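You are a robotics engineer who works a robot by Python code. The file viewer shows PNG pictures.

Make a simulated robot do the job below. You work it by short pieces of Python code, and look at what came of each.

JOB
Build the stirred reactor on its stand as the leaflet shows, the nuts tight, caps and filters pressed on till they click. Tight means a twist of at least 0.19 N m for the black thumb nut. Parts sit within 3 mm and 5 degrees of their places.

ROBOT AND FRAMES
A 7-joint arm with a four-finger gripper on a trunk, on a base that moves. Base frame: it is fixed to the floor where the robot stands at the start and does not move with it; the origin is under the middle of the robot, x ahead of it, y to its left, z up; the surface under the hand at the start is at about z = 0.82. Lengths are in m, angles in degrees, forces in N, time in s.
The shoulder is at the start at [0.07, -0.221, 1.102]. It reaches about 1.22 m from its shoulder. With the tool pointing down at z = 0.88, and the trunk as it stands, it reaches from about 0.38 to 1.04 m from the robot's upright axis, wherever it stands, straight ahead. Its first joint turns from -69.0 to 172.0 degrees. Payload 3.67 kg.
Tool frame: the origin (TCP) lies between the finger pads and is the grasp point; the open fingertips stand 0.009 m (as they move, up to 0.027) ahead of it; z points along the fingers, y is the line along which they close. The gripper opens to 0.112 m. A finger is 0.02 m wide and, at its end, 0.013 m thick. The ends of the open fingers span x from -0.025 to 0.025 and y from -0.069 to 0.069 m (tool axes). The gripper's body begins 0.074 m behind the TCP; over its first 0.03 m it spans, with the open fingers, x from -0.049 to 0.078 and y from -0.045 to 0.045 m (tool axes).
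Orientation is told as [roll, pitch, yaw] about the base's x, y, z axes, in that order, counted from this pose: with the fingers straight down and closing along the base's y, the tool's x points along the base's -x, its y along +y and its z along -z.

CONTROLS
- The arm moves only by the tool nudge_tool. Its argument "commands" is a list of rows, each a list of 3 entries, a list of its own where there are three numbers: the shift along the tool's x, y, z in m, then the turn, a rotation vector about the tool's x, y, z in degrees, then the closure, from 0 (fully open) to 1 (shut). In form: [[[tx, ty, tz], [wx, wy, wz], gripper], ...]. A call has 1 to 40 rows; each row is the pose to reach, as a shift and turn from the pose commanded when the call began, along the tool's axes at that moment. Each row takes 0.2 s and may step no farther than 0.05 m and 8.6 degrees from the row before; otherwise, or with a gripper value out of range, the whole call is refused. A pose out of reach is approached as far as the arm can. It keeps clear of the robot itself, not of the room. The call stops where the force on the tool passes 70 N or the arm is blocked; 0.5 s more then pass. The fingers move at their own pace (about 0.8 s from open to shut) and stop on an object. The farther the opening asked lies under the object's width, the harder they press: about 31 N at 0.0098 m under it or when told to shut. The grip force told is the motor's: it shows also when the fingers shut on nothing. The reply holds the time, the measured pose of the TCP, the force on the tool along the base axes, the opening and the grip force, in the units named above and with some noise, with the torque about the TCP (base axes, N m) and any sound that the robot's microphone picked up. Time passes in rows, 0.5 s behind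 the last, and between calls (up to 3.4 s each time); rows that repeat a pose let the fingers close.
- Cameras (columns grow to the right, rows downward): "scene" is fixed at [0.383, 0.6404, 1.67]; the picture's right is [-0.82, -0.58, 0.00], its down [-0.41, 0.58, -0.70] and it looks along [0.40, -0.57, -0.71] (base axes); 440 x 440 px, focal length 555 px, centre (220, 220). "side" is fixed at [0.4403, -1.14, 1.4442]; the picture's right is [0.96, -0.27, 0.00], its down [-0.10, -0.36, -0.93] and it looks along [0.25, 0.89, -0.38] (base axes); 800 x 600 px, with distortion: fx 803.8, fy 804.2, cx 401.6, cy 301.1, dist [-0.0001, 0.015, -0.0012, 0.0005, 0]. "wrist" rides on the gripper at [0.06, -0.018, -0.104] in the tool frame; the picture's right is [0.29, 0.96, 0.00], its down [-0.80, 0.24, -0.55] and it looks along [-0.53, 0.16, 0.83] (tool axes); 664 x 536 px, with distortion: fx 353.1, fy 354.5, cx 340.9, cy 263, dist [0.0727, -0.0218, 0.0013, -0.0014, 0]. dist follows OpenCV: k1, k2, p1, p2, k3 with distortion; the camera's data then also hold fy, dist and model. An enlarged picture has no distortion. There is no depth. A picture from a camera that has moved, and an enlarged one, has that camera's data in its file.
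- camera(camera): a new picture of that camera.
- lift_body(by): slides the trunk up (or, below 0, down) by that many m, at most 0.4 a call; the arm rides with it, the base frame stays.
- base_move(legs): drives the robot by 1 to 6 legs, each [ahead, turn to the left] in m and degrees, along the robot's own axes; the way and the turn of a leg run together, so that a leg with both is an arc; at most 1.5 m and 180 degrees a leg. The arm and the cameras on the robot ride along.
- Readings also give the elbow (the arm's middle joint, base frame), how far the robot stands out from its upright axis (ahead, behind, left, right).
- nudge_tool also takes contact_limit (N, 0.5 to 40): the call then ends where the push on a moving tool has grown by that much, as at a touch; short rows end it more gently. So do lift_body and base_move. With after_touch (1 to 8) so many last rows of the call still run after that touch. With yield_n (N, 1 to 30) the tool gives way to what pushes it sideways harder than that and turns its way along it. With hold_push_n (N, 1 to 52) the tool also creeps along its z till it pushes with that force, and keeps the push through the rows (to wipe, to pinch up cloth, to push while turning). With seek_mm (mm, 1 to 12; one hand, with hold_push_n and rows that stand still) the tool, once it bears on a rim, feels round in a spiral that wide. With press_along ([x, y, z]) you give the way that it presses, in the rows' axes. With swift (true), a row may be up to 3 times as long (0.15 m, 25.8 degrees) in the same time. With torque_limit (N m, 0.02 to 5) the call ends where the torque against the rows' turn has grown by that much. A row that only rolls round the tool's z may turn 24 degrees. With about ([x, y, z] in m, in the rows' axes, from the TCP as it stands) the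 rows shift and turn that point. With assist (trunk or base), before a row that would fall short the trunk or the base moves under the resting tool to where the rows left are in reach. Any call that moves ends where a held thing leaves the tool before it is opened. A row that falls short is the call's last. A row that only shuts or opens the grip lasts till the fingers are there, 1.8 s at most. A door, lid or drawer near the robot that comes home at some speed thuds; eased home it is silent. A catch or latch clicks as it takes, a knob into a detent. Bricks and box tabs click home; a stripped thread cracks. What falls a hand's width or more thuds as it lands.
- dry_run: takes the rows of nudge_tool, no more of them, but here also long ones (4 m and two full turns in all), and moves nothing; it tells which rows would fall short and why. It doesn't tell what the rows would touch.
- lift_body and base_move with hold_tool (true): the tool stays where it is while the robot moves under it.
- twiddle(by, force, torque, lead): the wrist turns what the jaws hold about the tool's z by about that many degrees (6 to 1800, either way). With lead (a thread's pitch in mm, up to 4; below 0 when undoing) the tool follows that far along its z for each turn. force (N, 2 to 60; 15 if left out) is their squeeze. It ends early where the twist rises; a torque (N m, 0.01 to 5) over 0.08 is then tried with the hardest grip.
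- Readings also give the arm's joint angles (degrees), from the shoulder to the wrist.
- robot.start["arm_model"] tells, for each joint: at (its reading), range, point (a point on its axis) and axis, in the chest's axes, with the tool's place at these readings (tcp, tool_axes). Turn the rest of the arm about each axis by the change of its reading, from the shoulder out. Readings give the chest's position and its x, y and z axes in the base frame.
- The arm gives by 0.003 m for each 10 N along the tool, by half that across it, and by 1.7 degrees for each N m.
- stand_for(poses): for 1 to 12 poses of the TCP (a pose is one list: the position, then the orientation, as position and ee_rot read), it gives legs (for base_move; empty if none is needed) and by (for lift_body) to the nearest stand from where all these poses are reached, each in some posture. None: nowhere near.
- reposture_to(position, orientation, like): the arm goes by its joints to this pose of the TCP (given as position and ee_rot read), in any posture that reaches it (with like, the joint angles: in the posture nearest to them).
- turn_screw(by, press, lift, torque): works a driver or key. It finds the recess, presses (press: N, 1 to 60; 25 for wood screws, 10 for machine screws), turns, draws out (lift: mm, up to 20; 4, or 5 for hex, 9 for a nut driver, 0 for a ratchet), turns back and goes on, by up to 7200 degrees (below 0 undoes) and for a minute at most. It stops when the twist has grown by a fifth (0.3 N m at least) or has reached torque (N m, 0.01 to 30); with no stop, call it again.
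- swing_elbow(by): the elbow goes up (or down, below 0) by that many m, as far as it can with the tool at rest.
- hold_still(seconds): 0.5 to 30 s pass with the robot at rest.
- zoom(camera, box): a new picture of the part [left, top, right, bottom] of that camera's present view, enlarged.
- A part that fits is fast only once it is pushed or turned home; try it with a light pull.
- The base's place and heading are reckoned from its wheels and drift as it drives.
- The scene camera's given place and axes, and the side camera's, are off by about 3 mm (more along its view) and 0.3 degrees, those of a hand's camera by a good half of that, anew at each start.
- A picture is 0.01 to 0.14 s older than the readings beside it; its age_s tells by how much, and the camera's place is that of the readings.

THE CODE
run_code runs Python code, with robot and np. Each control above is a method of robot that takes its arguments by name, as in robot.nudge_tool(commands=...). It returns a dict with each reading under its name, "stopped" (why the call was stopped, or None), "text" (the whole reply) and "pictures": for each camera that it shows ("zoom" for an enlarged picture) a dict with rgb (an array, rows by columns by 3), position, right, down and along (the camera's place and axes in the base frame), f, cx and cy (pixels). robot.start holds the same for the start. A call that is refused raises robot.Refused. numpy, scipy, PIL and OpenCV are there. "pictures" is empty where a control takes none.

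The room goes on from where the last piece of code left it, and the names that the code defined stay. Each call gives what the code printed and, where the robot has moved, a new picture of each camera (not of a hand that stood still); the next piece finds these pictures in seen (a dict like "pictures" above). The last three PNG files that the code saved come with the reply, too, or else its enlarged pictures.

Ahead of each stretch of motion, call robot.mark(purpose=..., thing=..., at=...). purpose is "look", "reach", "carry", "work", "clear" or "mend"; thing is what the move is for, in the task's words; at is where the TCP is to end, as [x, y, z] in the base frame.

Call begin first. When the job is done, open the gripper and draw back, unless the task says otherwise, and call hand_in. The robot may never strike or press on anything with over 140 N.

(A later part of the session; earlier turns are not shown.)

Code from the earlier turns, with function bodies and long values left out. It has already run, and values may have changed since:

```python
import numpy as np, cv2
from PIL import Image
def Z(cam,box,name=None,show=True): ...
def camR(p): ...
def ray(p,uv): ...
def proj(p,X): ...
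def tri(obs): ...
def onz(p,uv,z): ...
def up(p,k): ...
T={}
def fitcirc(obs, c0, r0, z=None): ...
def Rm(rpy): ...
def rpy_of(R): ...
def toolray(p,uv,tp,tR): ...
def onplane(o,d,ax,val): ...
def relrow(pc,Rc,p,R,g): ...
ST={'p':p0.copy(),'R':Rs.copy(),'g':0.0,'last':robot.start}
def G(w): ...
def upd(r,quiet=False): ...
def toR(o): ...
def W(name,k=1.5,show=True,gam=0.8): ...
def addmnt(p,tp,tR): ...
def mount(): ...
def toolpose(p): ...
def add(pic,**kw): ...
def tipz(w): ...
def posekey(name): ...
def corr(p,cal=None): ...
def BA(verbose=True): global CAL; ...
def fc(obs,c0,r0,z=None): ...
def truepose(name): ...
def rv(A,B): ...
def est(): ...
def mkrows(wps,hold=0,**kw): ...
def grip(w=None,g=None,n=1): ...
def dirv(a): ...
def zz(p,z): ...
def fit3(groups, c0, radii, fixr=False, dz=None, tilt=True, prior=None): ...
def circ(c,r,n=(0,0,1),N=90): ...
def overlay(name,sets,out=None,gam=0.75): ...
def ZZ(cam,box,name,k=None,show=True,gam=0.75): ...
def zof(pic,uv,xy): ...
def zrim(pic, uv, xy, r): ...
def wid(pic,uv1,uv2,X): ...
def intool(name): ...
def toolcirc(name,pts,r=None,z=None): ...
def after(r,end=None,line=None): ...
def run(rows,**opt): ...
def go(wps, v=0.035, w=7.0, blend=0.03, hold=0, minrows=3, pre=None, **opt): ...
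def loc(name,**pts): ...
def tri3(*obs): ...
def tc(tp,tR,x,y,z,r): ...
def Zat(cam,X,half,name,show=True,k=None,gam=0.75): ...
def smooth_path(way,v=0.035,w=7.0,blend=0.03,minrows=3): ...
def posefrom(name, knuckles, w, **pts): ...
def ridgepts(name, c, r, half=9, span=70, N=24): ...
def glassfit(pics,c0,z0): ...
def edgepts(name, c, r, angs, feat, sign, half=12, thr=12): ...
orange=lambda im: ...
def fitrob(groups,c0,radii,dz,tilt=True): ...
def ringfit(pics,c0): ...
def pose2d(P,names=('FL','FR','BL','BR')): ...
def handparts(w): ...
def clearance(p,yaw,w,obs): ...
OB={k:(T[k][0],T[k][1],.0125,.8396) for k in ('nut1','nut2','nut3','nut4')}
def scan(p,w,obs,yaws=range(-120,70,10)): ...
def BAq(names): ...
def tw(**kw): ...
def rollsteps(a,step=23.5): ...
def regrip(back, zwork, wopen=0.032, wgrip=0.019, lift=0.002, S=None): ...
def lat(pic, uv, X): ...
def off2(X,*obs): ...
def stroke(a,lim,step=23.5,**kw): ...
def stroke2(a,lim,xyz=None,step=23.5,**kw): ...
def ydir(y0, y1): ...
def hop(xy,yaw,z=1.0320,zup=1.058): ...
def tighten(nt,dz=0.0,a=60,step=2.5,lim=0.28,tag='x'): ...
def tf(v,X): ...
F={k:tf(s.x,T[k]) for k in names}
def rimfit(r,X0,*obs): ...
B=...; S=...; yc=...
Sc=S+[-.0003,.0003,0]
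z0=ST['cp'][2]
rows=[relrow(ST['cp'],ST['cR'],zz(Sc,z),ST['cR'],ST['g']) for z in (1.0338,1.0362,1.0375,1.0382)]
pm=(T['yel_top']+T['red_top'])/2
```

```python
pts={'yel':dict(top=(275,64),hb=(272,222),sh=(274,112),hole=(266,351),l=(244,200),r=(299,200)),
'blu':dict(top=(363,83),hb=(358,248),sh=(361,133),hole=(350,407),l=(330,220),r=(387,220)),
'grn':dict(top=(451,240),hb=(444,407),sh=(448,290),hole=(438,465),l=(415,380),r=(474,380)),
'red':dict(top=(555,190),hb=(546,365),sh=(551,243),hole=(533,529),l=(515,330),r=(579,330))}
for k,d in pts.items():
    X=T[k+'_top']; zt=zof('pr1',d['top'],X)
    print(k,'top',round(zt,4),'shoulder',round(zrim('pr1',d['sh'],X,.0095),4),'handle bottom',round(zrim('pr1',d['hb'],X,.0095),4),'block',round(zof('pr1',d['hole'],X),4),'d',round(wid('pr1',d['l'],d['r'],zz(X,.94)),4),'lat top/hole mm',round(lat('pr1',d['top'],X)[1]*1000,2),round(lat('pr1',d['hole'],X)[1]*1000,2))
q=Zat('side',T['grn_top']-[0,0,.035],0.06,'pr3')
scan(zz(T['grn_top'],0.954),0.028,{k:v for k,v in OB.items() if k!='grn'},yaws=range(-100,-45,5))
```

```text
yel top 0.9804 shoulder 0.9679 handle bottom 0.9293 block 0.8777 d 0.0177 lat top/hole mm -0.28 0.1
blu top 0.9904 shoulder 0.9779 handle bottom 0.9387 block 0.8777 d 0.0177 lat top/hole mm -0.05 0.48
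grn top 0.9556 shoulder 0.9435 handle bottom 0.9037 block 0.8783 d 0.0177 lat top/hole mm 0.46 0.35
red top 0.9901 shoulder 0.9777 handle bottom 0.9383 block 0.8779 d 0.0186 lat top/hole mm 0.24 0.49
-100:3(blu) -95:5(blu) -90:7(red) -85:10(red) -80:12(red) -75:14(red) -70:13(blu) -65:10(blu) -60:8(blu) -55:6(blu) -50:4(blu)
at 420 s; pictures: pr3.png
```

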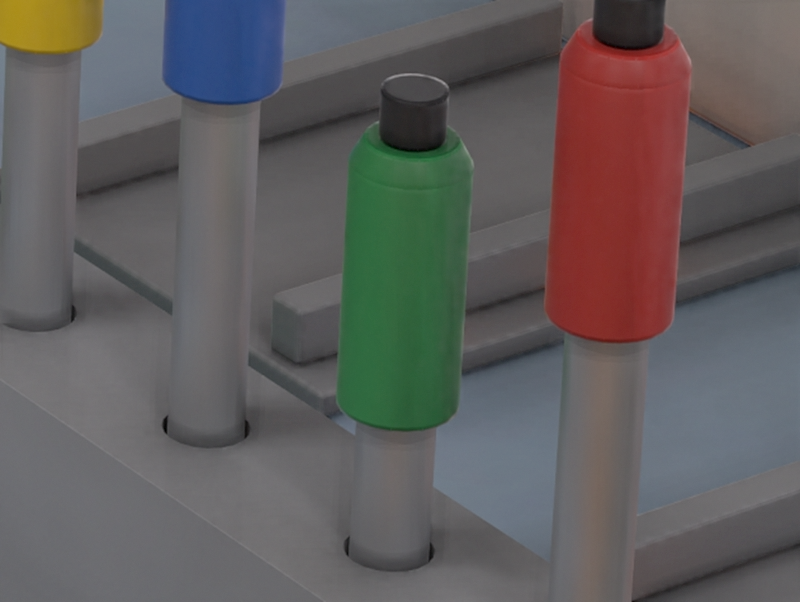

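```python
out=dirv(241.5)*.0006
robot.mark(purpose='clear',thing='white filter',at=[float(Sc[0]),float(Sc[1]),1.06])
r=go([(zz(Sc+out,1.044),yc,G(.0258)),(zz(Sc+out,1.060),yc,None)],v=0.012,pre=0.0258,minrows=2)
PP=T['grn_top']+[.0003,-.0001,.0013]
robot.mark(purpose='reach',thing='green probe',at=[float(x) for x in PP])
wps=[([0.733,-0.04,1.07],-33,G(.030)),(zz(PP,1.058),-74,None),(zz(PP,1.02),-74,None),(PP+[0,0,.03],-74,None),(PP+[0,0,.008],-74,None),(PP,-74,None)]
r=go(wps,v=0.028,w=8.2,blend=0.02)
q=ZZ('wrist',[280,150,420,330],'pr4')
q=Zat('side',T['grn_top']-[0,0,.015],0.06,'pr5')
```

```text
rows 5 t 422.5 pos [0.722, -0.0223, 1.0598] rot [-0.2, -0.1, -28.4] F [0.1, 0.8, -0.3] T [-0.01, -0.01, -0.01] w 0.0261 gf 0.0 | stop: None
    joints allow a turn about the tool's z of: [290.0, -90.0]
    j [116.4, 29.3, 74.9, 99.2, 112.3, 85.4, -85.7] chest z 1.1083
    est [ 0.7224 -0.0231  1.0597] [ -0.25  -0.11 -28.41] est-cmd mm [ 0.8   1.17 -0.33] read-cam [-0.85  1.51  0.26]
rows 17 t 426.2 pos [0.8578, -0.2183, 0.9575] rot [-0.2, 0.1, -73.6] F [-0.4, 0.6, 0.4] T [0.01, 0.0, -0.02] w 0.0301 gf 0.0 | stop: None
    joints allow a turn about the tool's z of: [260.0, -110.0]
    j [111.5, 37.1, 64.3, 84.2, 108.6, 80.0, -64.6] chest z 1.1083
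    est [ 0.8574 -0.219   0.9578] [ -0.14   0.07 -73.75] est-cmd mm [0.82 0.01 0.88] read-cam [ 0.89  1.43 -0.58]
at 426 s; pictures: scene, wrist, side, pr4.png, pr5.png
```

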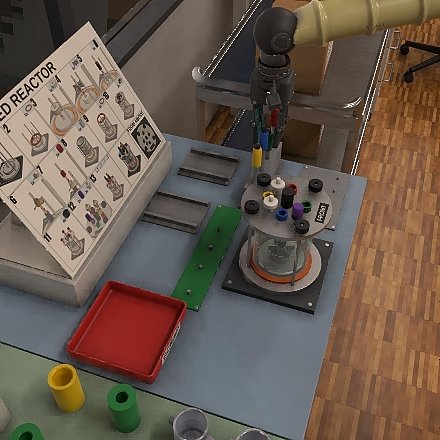

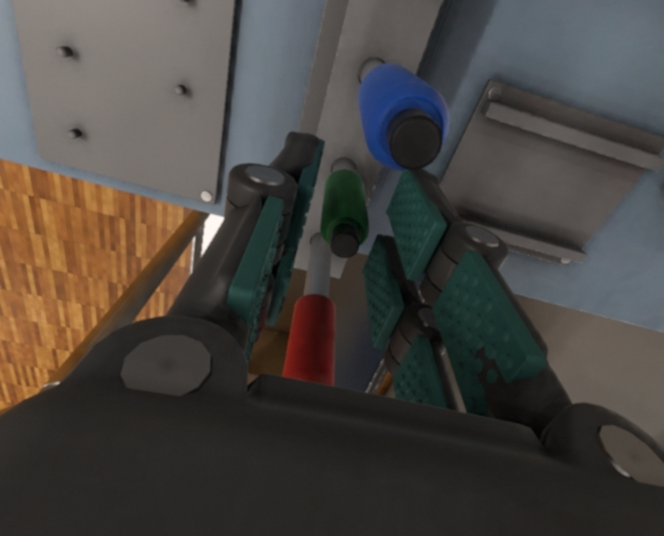

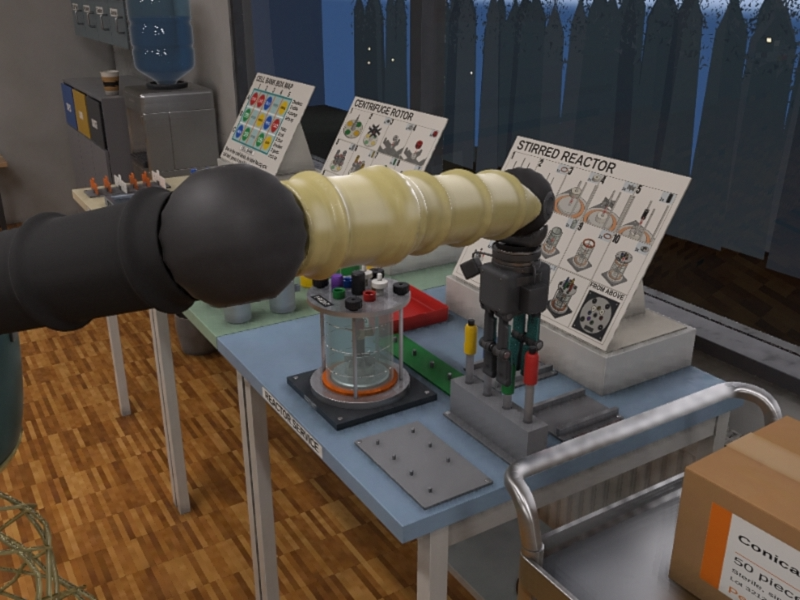

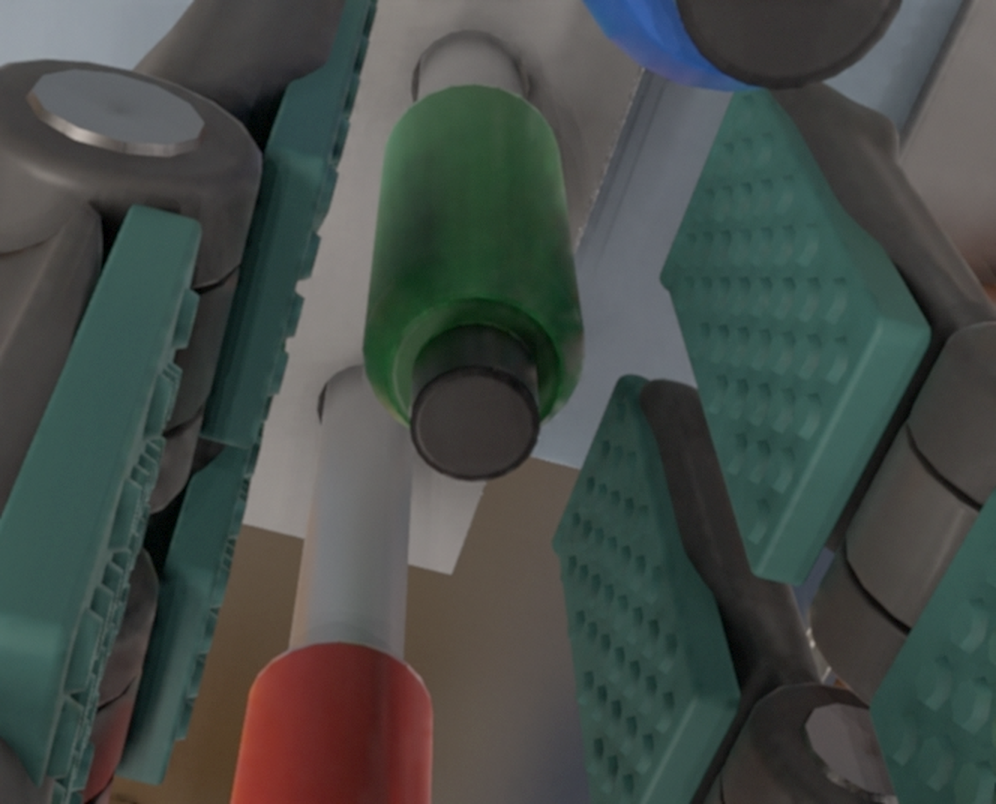

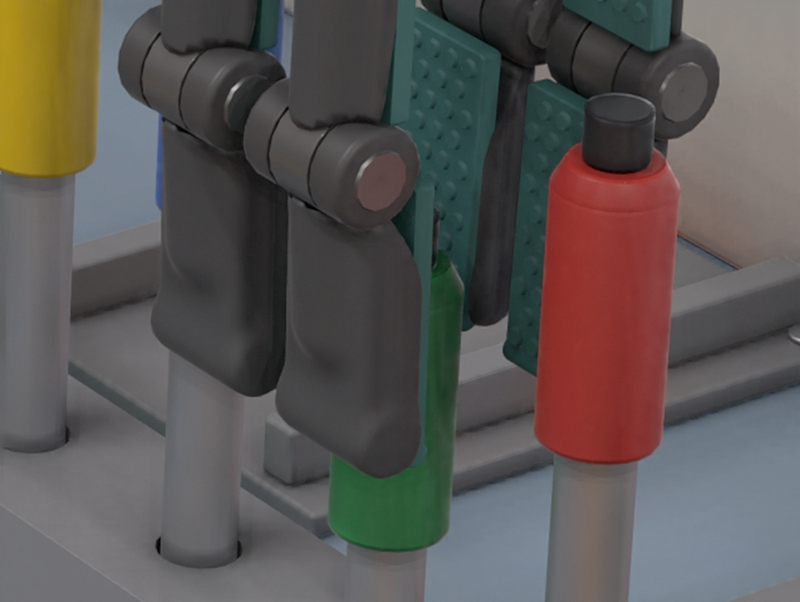

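```python
nt=onz(intool('pr4'),(475,423),ST['ep'][2]-0.9556); print('top in tool',nt)
sh=[float(nt[0]*.7),float(nt[1]*.7),0.0005]
r=run([[sh,[0,0,0],G(.0075)]])
zc=ST['ep'][2]
if 0.013<r['width']<0.0175:
    OB.pop('grn',None)
    p=ST['cp'].copy()
    S=zz(F['Lg'],0); B=zz(S,1.002); H=zz(S,1.147); yc=-119
    robot.mark(purpose='carry',thing='green probe',at=[float(S[0]),float(S[1]),1.055])
    r=go([(zz(p,p[2]+.012),-74,None),(zz(p,p[2]+.035),-74,None),(zz(p,1.06),-74,None),(zz(p+[-.05,0,0],1.16),-80,None),([0.75,-0.12,1.185],-98,None),(zz(S,1.182),yc,None),(H+[0,0,.010],yc,None),(H+[0,0,.003],yc,None),(H,yc,None)],v=0.028,blend=0.025)
    q=ZZ('wrist',[280,110,420,300],'pr6')
    q=Zat('side',zz(S,1.02),0.05,'pr7')
    q=Zat('scene',zz(S,1.015),0.04,'pr8')
```

```text
top in tool [ 0.     -0.0004  0.0022]
rows 1 t 427.2 pos [0.8579, -0.2187, 0.9571] rot [-0.2, 0.1, -73.6] F [1.1, -0.6, 1.4] T [-0.05, -0.04, 0.02] w 0.0157 gf 21.0 | stop: None
    joints allow a turn about the tool's z of: [260.0, -110.0]
    j [111.5, 37.1, 64.2, 84.3, 108.5, 79.9, -64.6] chest z 1.1083
    est [ 0.8574 -0.2194  0.9574] [ -0.09   0.06 -73.75] est-cmd mm [ 1.12 -0.35  0.99] read-cam [ 0.98  1.41 -0.61]
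rows 23 t 431.9 pos [0.6609, -0.0182, 1.1474] rot [-0.1, 0.0, -119.1] F [-0.1, -0.2, -1.2] T [0.01, 0.03, 0.02] w 0.0157 gf 21.1 | stop: None
    joints allow a turn about the tool's z of: [200.0, -190.0]
    j [131.7, 28.4, 67.3, 103.5, 125.2, 82.2, 4.2] chest z 1.1085
    est [ 0.6607 -0.0181  1.1473] [  -0.12    0.17 -118.96] est-cmd mm [ 0.98 -1.02  0.29] read-cam [ 0.42 -0.22  0.22]
at 432 s; pictures: scene, wrist, side, pr6.png, pr7.png, pr8.png
```

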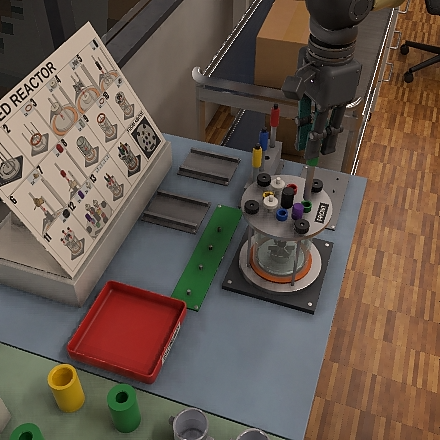

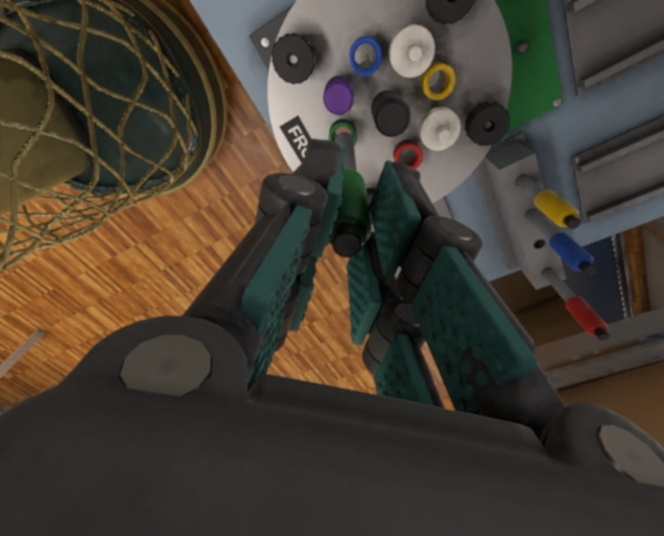

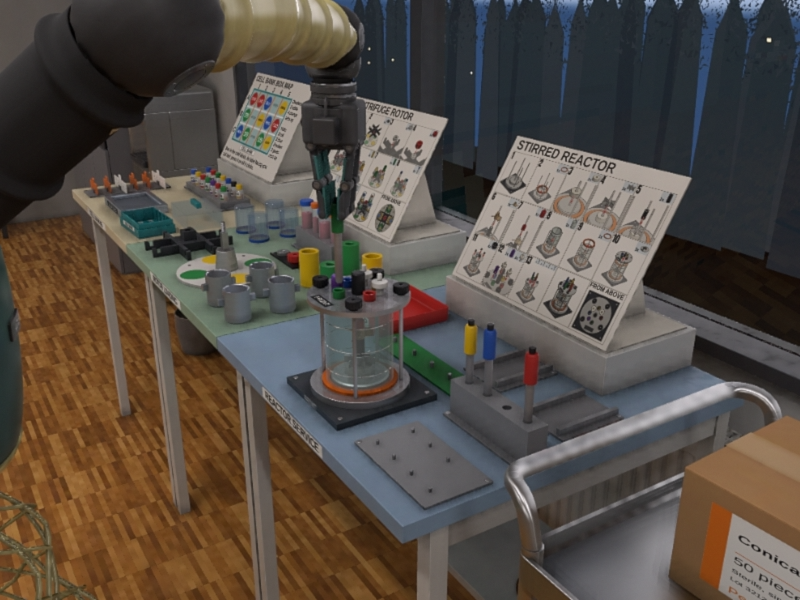

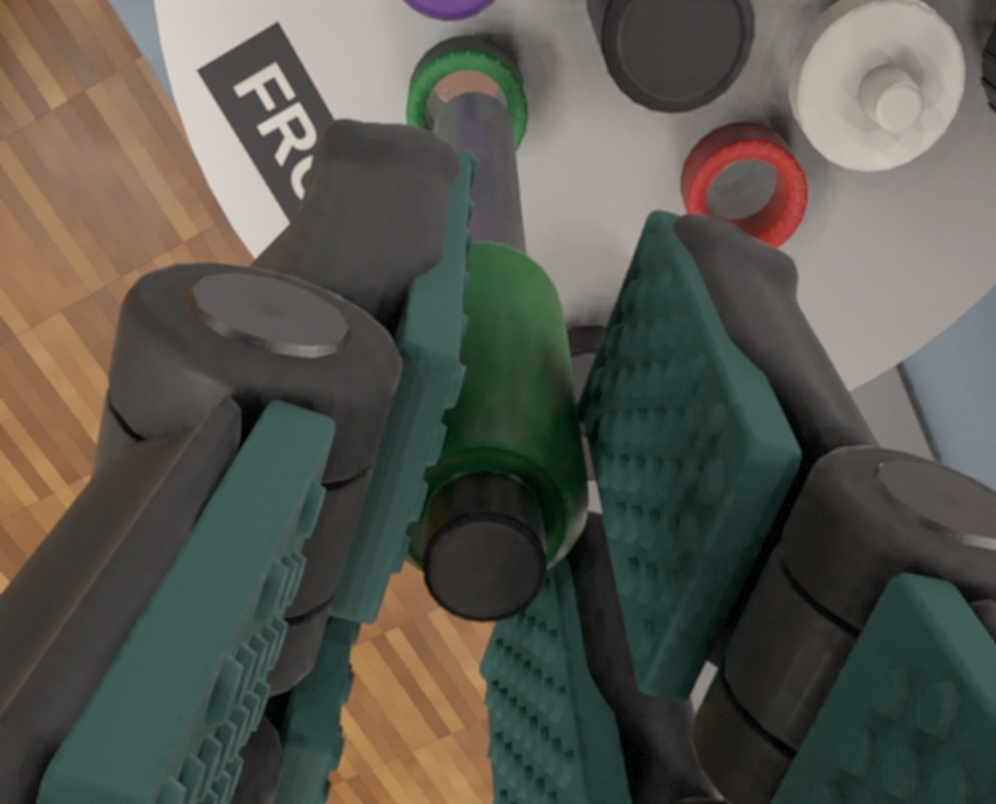

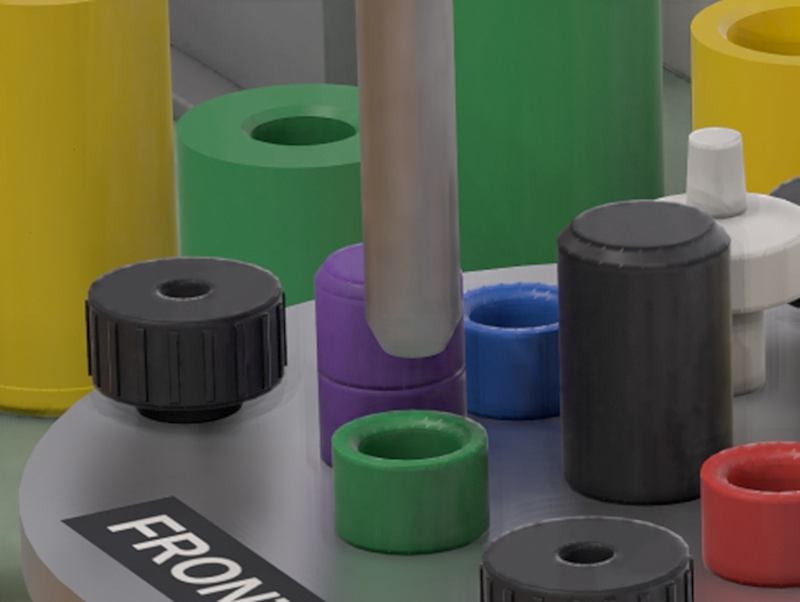

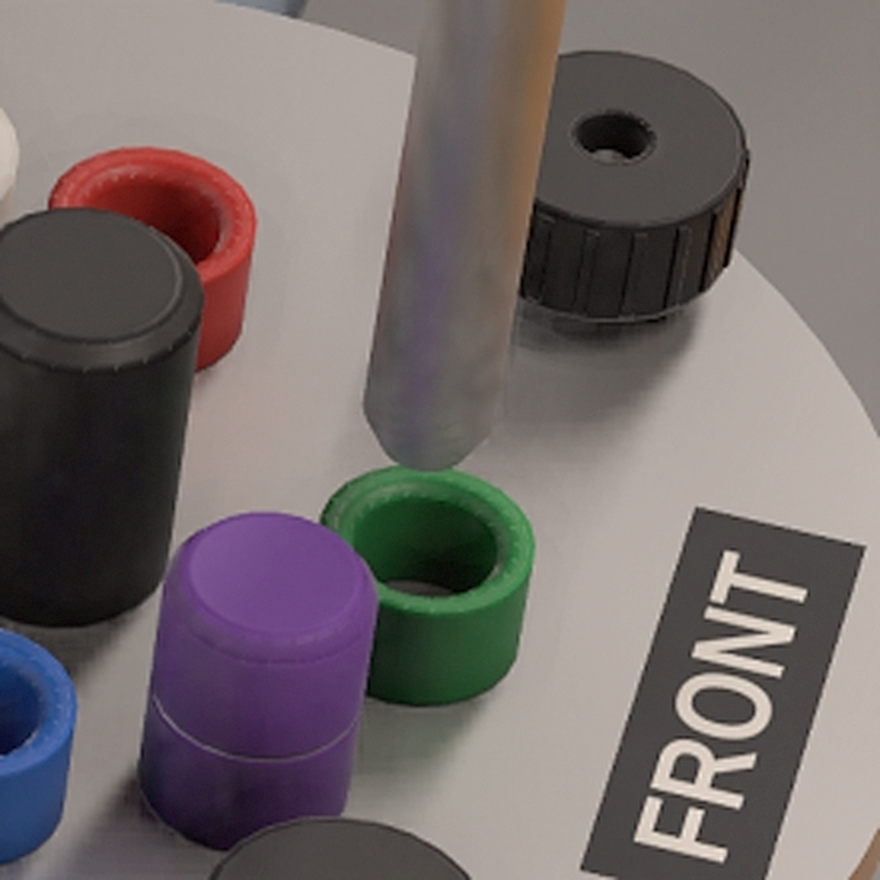

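```python
port=off2(B,('pr7',(410,438)),('pr8',(428,538)))
lo=off2(B,('pr7',(414,310)),('pr8',(434.5,395)))
hi=off2(B,('pr7',(404.5,0)),('pr8',(494,20)))
print('z lo/hi',zof('pr7',(414,310),B),zof('pr7',(404.5,0),B),zof('pr8',(494,20),B),'tip z',zrim('pr7',(415,358),B,.004))
print('rel',(lo-port)*1000,'TCP-port',(ST['ep'][:2]-B[:2]-port)*1000)
```

```text
lateral mm [0.14 0.23] xy mm [ 0.02 -0.64]
lateral mm [ 1.14 -1.22] xy mm [1.21 0.27]
lateral mm [ 1.14 -1.26] xy mm [1.23 0.32]
z lo/hi 1.0191217932630214 1.0598524268679177 1.0641328429812091 tip z 1.01417621557841
rel [1.1887 0.9072] TCP-port [ 0.9581 -0.3774]
at 432 s; pictures: none, as the robot has not moved
```

```python
Sc=S+[-.0007,-.0006,0]
robot.mark(purpose='carry',thing='green probe',at=[float(Sc[0]),float(Sc[1]),1.0555])
zs=list(np.linspace(1.1435,1.061,17))+[1.058,1.056,1.0545]
rows=[relrow(ST['cp'],ST['cR'],zz(Sc,z),ST['cR'],ST['g']) for z in zs]
r=run(rows,contact_limit=7)
print(ST['cp'])
q=Zat('side',zz(S,1.015),0.05,'pr9')
```

```text
rows 20 t 436.4 pos [0.6601, -0.019, 1.0567] rot [-0.2, 0.1, -119.1] F [-1.0, -0.3, 2.4] T [0.01, 0.03, -0.01] w 0.0153 gf 19.0 | stop: None
    joints allow a turn about the tool's z of: [200.0, -190.0]
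    j [127.4, 28.6, 63.7, 108.2, 119.7, 75.1, 7.0] chest z 1.1086
    est [ 0.6594 -0.0185  1.0564] [  -0.18    0.19 -118.96] est-cmd mm [ 0.35 -0.87  1.92] read-cam [ 1.48 -0.91  0.57]
[ 0.659  -0.0177  1.0545]
at 436 s; pictures: scene, wrist, side, pr9.png
```

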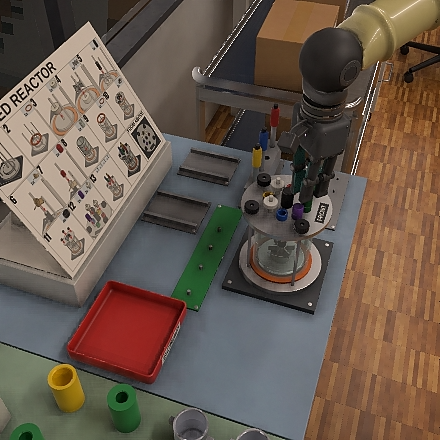

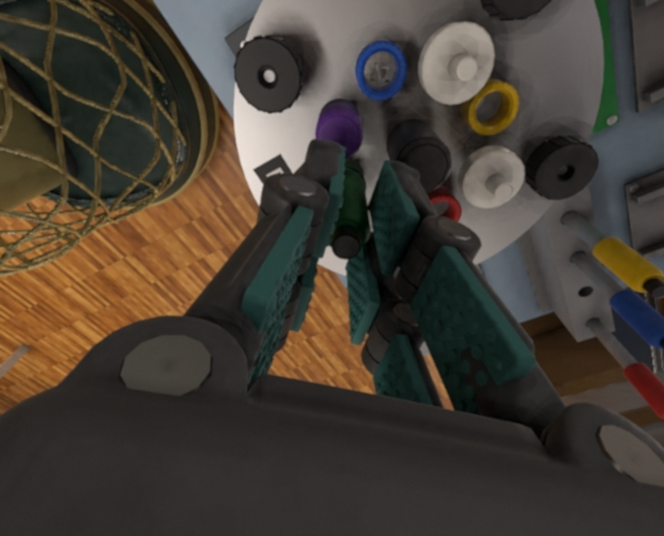

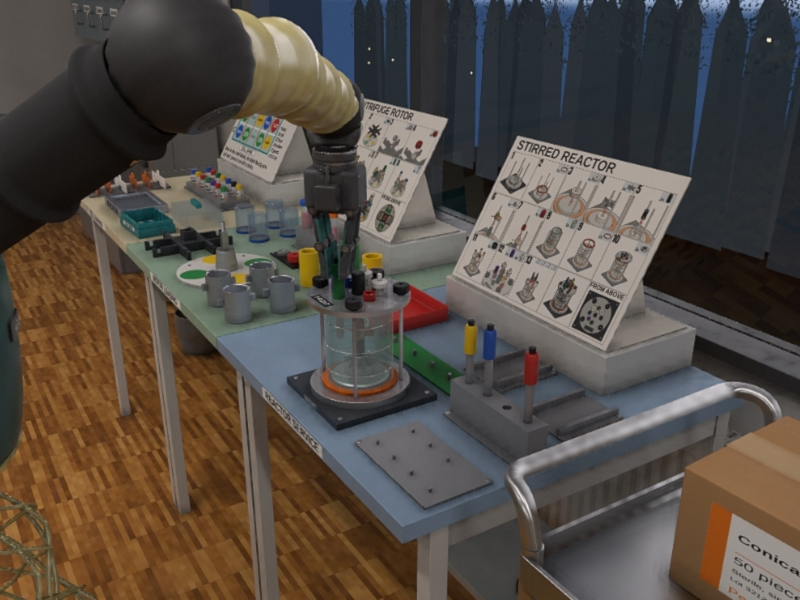

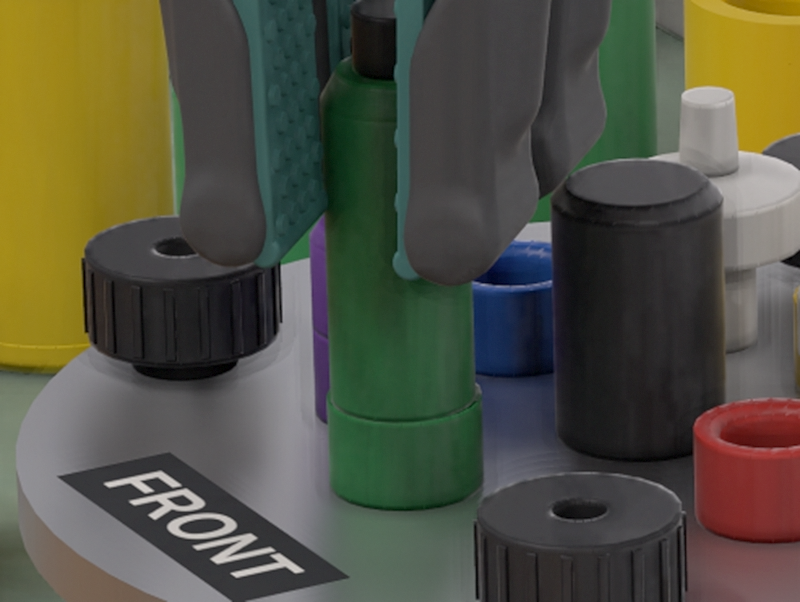

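```python
qa=Zat('side',zz(S,1.003),0.02,'pr10',show=False)
robot.mark(purpose='work',thing='green probe',at=[float(Sc[0]),float(Sc[1]),1.0555])
z0=ST['cp'][2]
r=run([relrow(ST['cp'],ST['cR'],zz(Sc,z0-d),ST['cR'],ST['g']) for d in (.0013,.0026,.0036)])
qb=Zat('side',zz(S,1.003),0.02,'pr11',show=False)
Image.fromarray((255*(np.hstack([qa['rgb'][100:500,200:600],qb['rgb'][100:500,200:600]])/255.)**.6).astype(np.uint8)).save('t_o2.png')
```

```text
rows 3 t 437.1 pos [0.6597, -0.0186, 1.0566] rot [0.1, -0.1, -119.0] F [2.2, -1.8, 10.3] T [-0.03, -0.03, 0.05] w 0.0153 gf 17.8 | stop: None
    joints allow a turn about the tool's z of: [200.0, -190.0]
    j [127.5, 28.4, 63.6, 108.2, 119.6, 75.2, 7.2] chest z 1.108
    est [ 0.6592 -0.0185  1.0568] [   0.06   -0.   -118.98] est-cmd mm [ 0.2  -0.79  5.86] read-cam [ 0.99 -0.28 -0.32]
at 437 s; pictures: scene, wrist, side, t_o2.png
```

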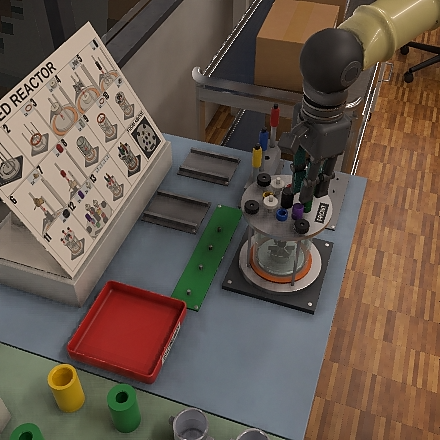

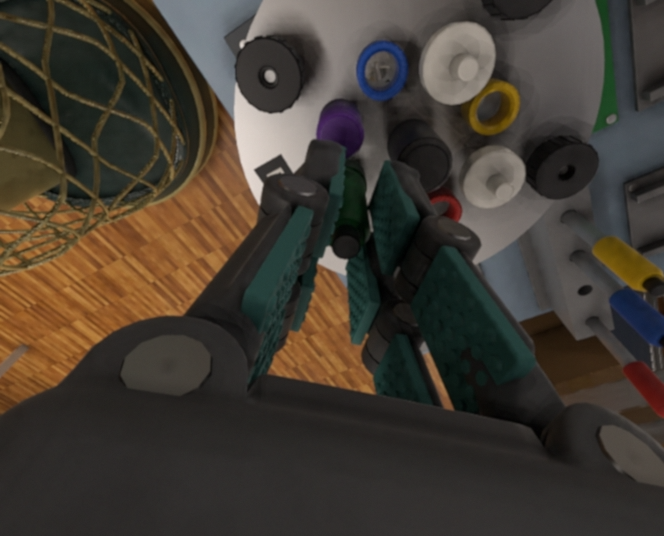

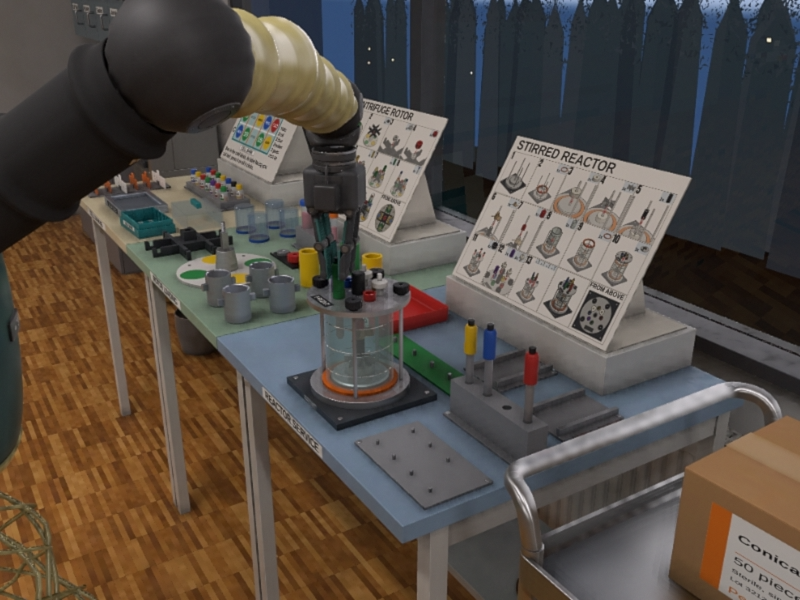

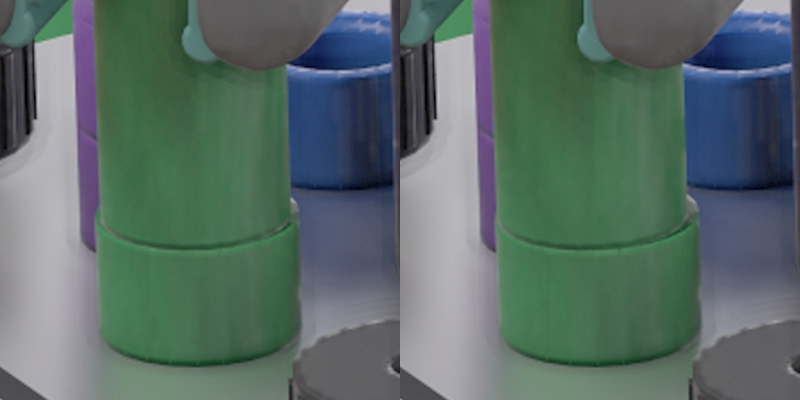

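```python
def release(Sc,yc,thing,zn=1.0555):
    robot.mark(purpose='clear',thing=thing,at=[float(Sc[0]),float(Sc[1]),1.095])
    rows=[]
    if abs(ST['cp'][2]-zn)>.001: rows.append(relrow(ST['cp'],ST['cR'],zz(Sc,zn),ST['cR'],ST['g']))
    rows.append(relrow(ST['cp'],ST['cR'],zz(Sc,zn if rows else ST['cp'][2]),ST['cR'],G(.028)))
    rows+=[relrow(ST['cp'],ST['cR'],zz(Sc,z),ST['cR'],G(.028)) for z in (1.061,1.071,1.083,1.093)]
    return run(rows)
r=release(Sc,yc,'green probe')
PP=T['yel_top']+[-.0003,0,.0008]
robot.mark(purpose='reach',thing='yellow probe',at=[float(x) for x in PP])
wps=[([0.672,-0.025,1.103],-116,G(.030)),([0.80,-0.112,1.09],-80,None),(zz(PP,1.045),-74,None),(PP+[0,0,.03],-74,None),(PP+[0,0,.008],-74,None),(PP,-74,None)]
r=go(wps,v=0.028,w=8.2,blend=0.02)
q=ZZ('wrist',[280,150,420,330],'pr12')
```

```text
rows 6 t 439.2 pos [0.6595, -0.0168, 1.0925] rot [0.1, -0.1, -119.0] F [0.0, 0.0, 0.0] T [0.02, 0.0, 0.0] w 0.0284 gf 0.1 | stop: None
    joints allow a turn about the tool's z of: [200.0, -190.0]
    j [129.4, 28.4, 65.0, 106.6, 122.0, 77.9, 6.0] chest z 1.1078
    est [ 0.6589 -0.0168  1.0926] [   0.03    0.01 -118.97] est-cmd mm [-0.06  0.83 -0.4 ] read-cam [ 1.11  0.08 -0.2 ]
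rows 15 t 443.1 pos [0.8317, -0.1339, 0.9817] rot [0.0, 0.1, -74.0] F [0.2, -0.3, 0.0] T [0.0, 0.0, -0.02] w 0.0305 gf 0.0 | stop: None
    joints allow a turn about the tool's z of: [260.0, -110.0]
    j [113.5, 32.2, 65.3, 87.7, 110.6, 79.7, -56.8] chest z 1.1078
    est [ 0.8318 -0.1334  0.9819] [  0.11   0.21 -73.97] est-cmd mm [ 0.34 -0.6   0.38] read-cam [-0.11 -1.05 -0.31]
at 443 s; pictures: scene, wrist, side, pr12.png
```

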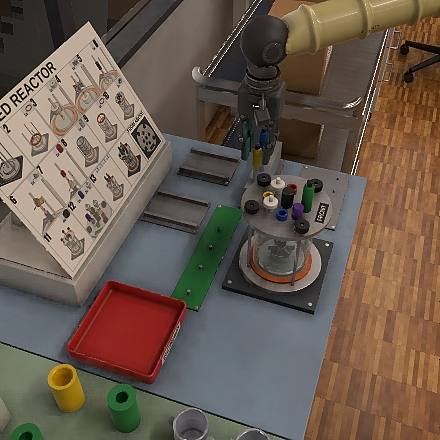

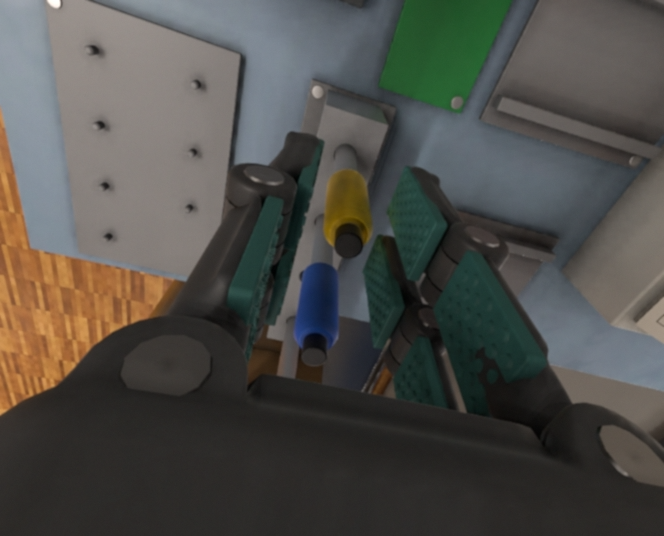

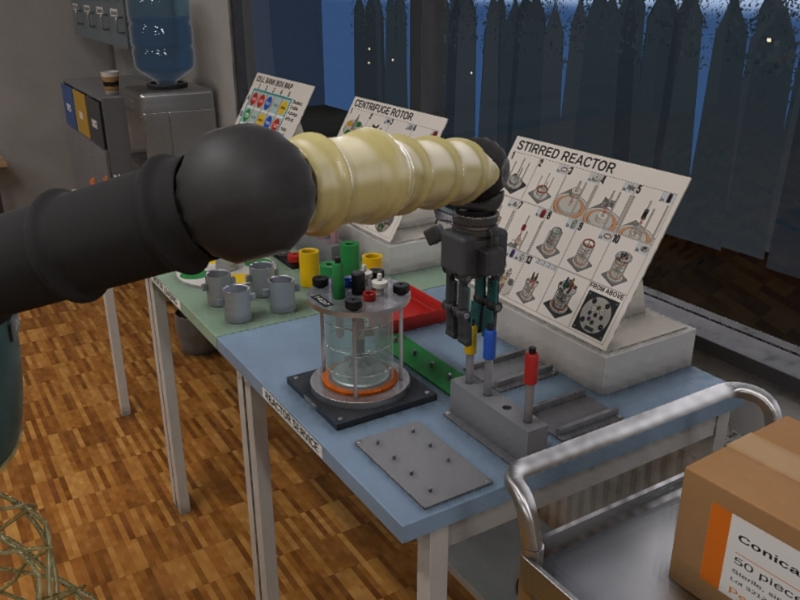

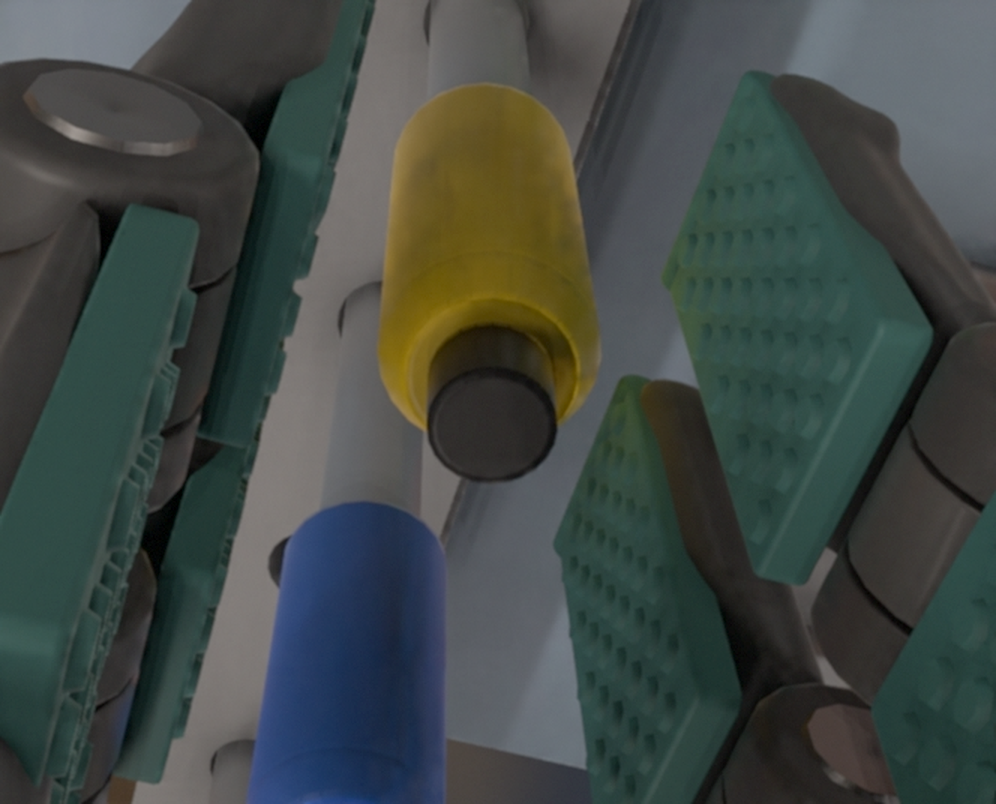

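```python
nt=onz(intool('pr12'),(492,424),ST['ep'][2]-0.9805); print('top in tool',nt)
sh=[float(nt[0]*.7),float(nt[1]*.7),0.0]
r=run([[sh,[0,0,0],G(.0075)]])
zc=ST['ep'][2]
if 0.013<r['width']<0.0175:
    OB.pop('yel',None)
    p=ST['cp'].copy()
    S=zz(F['Ly'],0); B=zz(S,1.002); H=zz(S,1.171); yc=-74
    robot.mark(purpose='carry',thing='yellow probe',at=[float(S[0]),float(S[1]),1.055])
    r=go([(zz(p,p[2]+.012),-74,None),(zz(p,p[2]+.035),-74,None),(zz(p,1.085),-74,None),([0.805,-0.10,1.208],-74,None),(zz(S,1.208),yc,None),(H+[0,0,.010],yc,None),(H+[0,0,.003],yc,None),(H,yc,None)],v=0.028,blend=0.025)
    q=Zat('side',zz(S,1.02),0.05,'pr13')
    q=Zat('scene',zz(S,1.015),0.04,'pr14')
```

```text
top in tool [0.0008 0.0007 0.0014]
rows 1 t 443.7 pos [0.8325, -0.13, 0.9812] rot [0.0, 0.1, -74.0] F [1.2, 0.1, 0.7] T [-0.05, 0.01, 0.02] w 0.0149 gf 23.0 | stop: None
    joints allow a turn about the tool's z of: [260.0, -110.0]
    j [113.4, 32.0, 65.3, 87.5, 110.6, 79.7, -56.8] chest z 1.1066
    est [ 0.8323 -0.1305  0.9817] [ -0.01   0.12 -73.99] est-cmd mm [0.52 1.61 0.26] read-cam [ 0.47  0.99 -1.06]
rows 19 t 447.7 pos [0.7243, 0.0013, 1.1718] rot [0.0, 0.0, -74.0] F [0.7, 0.3, 0.2] T [-0.03, -0.01, -0.02] w 0.0149 gf 18.2 | stop: None
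    joints allow a turn about the tool's z of: [240.0, -130.0]
    j [125.9, 24.8, 73.0, 91.9, 122.2, 88.8, -44.2] chest z 1.1059
    est [0.7237 0.0014 1.1722] [  0.01   0.2  -73.91] est-cmd mm [-1.53 -0.12  1.24] read-cam [ 1.2  -0.11 -0.88]
at 448 s; pictures: scene, wrist, side, pr13.png, pr14.png
```

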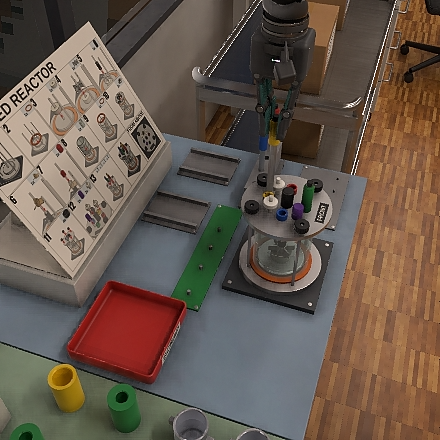

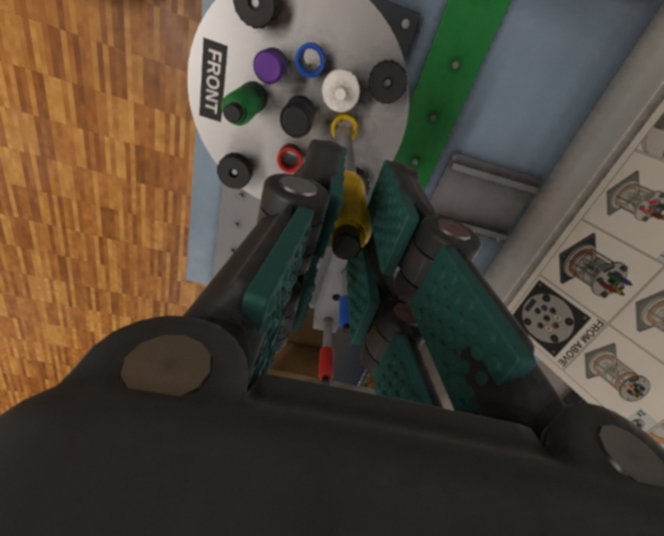

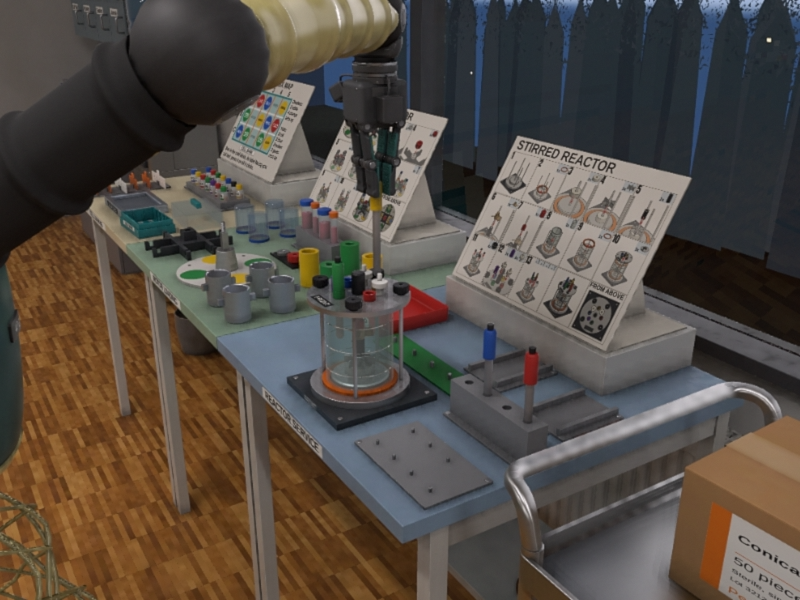

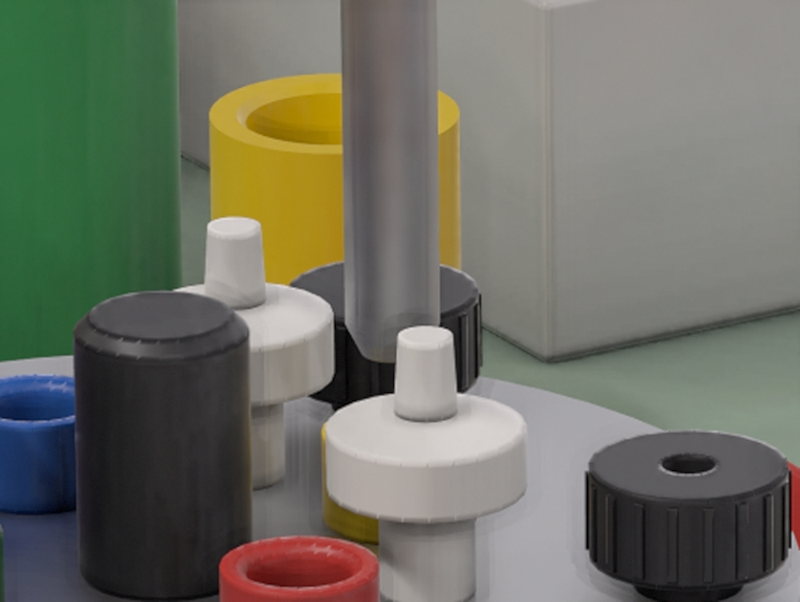

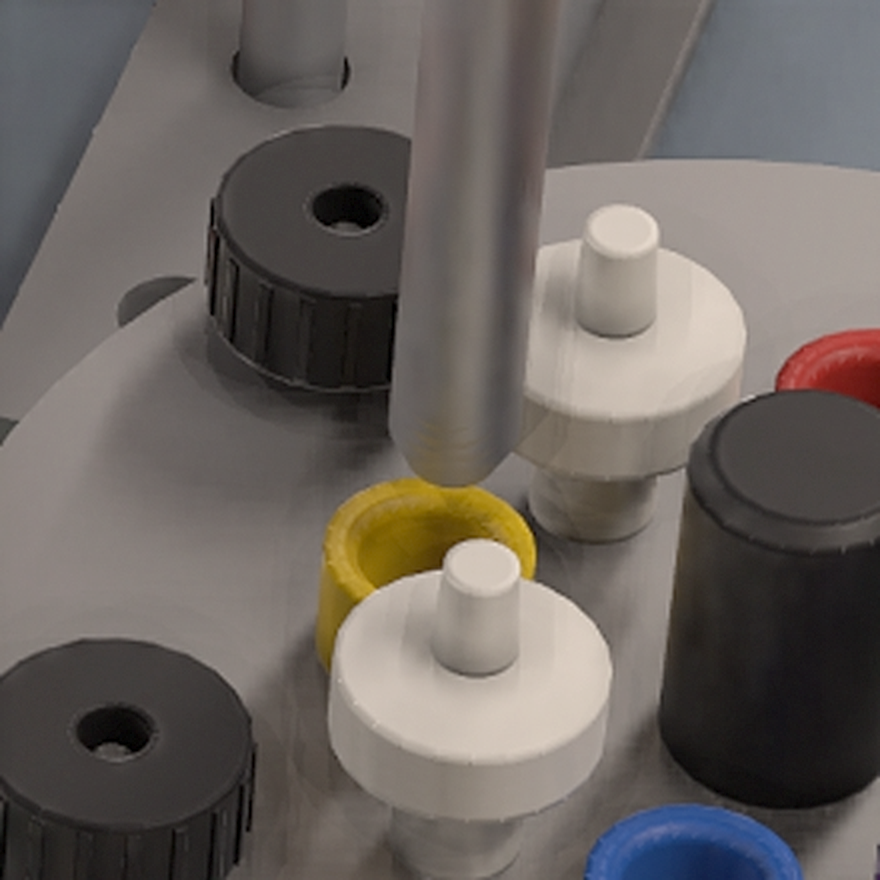

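```python
print('port: side left edge',lat('pr13',(322,440),B)[1]*1000+9.8,'scene',lat('pr14',(429,552),B)[1]*1000)
lo=off2(B,('pr13',(392,310)),('pr14',(457,410)))
hi=off2(B,('pr13',(389,0)),('pr14',(491,20)))
print('tip z',zrim('pr13',(390,362),B,.004),'TCP-port',(ST['ep'][:2]-B[:2])*1000)
```

```text
port: side left edge -0.15982582555451508 scene 0.09252538106985973
lateral mm [-0.89  1.43] xy mm [-1.14 -0.9 ]
lateral mm [-0.8   1.21] xy mm [-1.  -0.7]
tip z 1.0127272495221498 TCP-port [-1.5322 -0.1177]
at 448 s; pictures: none, as the robot has not moved
```

```python
def insert(Sc,zend,thing):
    robot.mark(purpose='carry',thing=thing,at=[float(Sc[0]),float(Sc[1]),1.056])
    z0=ST['cp'][2]; n=int(np.ceil((z0-.0035-(zend+.0065))/.0052))+1
    zs=list(np.linspace(z0-.0035,zend+.0065,n))+[zend+.0035,zend+.0015,zend]
    r=run([relrow(ST['cp'],ST['cR'],zz(Sc,z),ST['cR'],ST['g']) for z in zs],contact_limit=7); print(ST['cp']); return r
Sc=S+[.0005,.0007,0]
r=insert(Sc,1.054,'yellow probe')
q=Zat('side',zz(S,1.015),0.05,'pr15')
q=Zat('scene',zz(S,1.015),0.04,'pr16')
```

```text
rows 25 t 453.0 pos [0.7271, 0.0026, 1.0553] rot [0.0, 0.1, -74.0] F [-2.3, -1.3, 6.0] T [-0.01, 0.15, 0.04] w 0.0149 gf 17.7 | stop: None
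    joints allow a turn about the tool's z of: [240.0, -130.0]
    j [120.3, 25.5, 69.2, 97.6, 116.5, 80.5, -41.3] chest z 1.106
    est [0.7257 0.0029 1.0551] [ -0.     0.25 -73.93] est-cmd mm [-0.06  0.77  1.06] read-cam [ 2.85 -0.69  0.49]
[0.7257 0.0022 1.054 ]
at 453 s; pictures: scene, wrist, side, pr15.png, pr16.png
```

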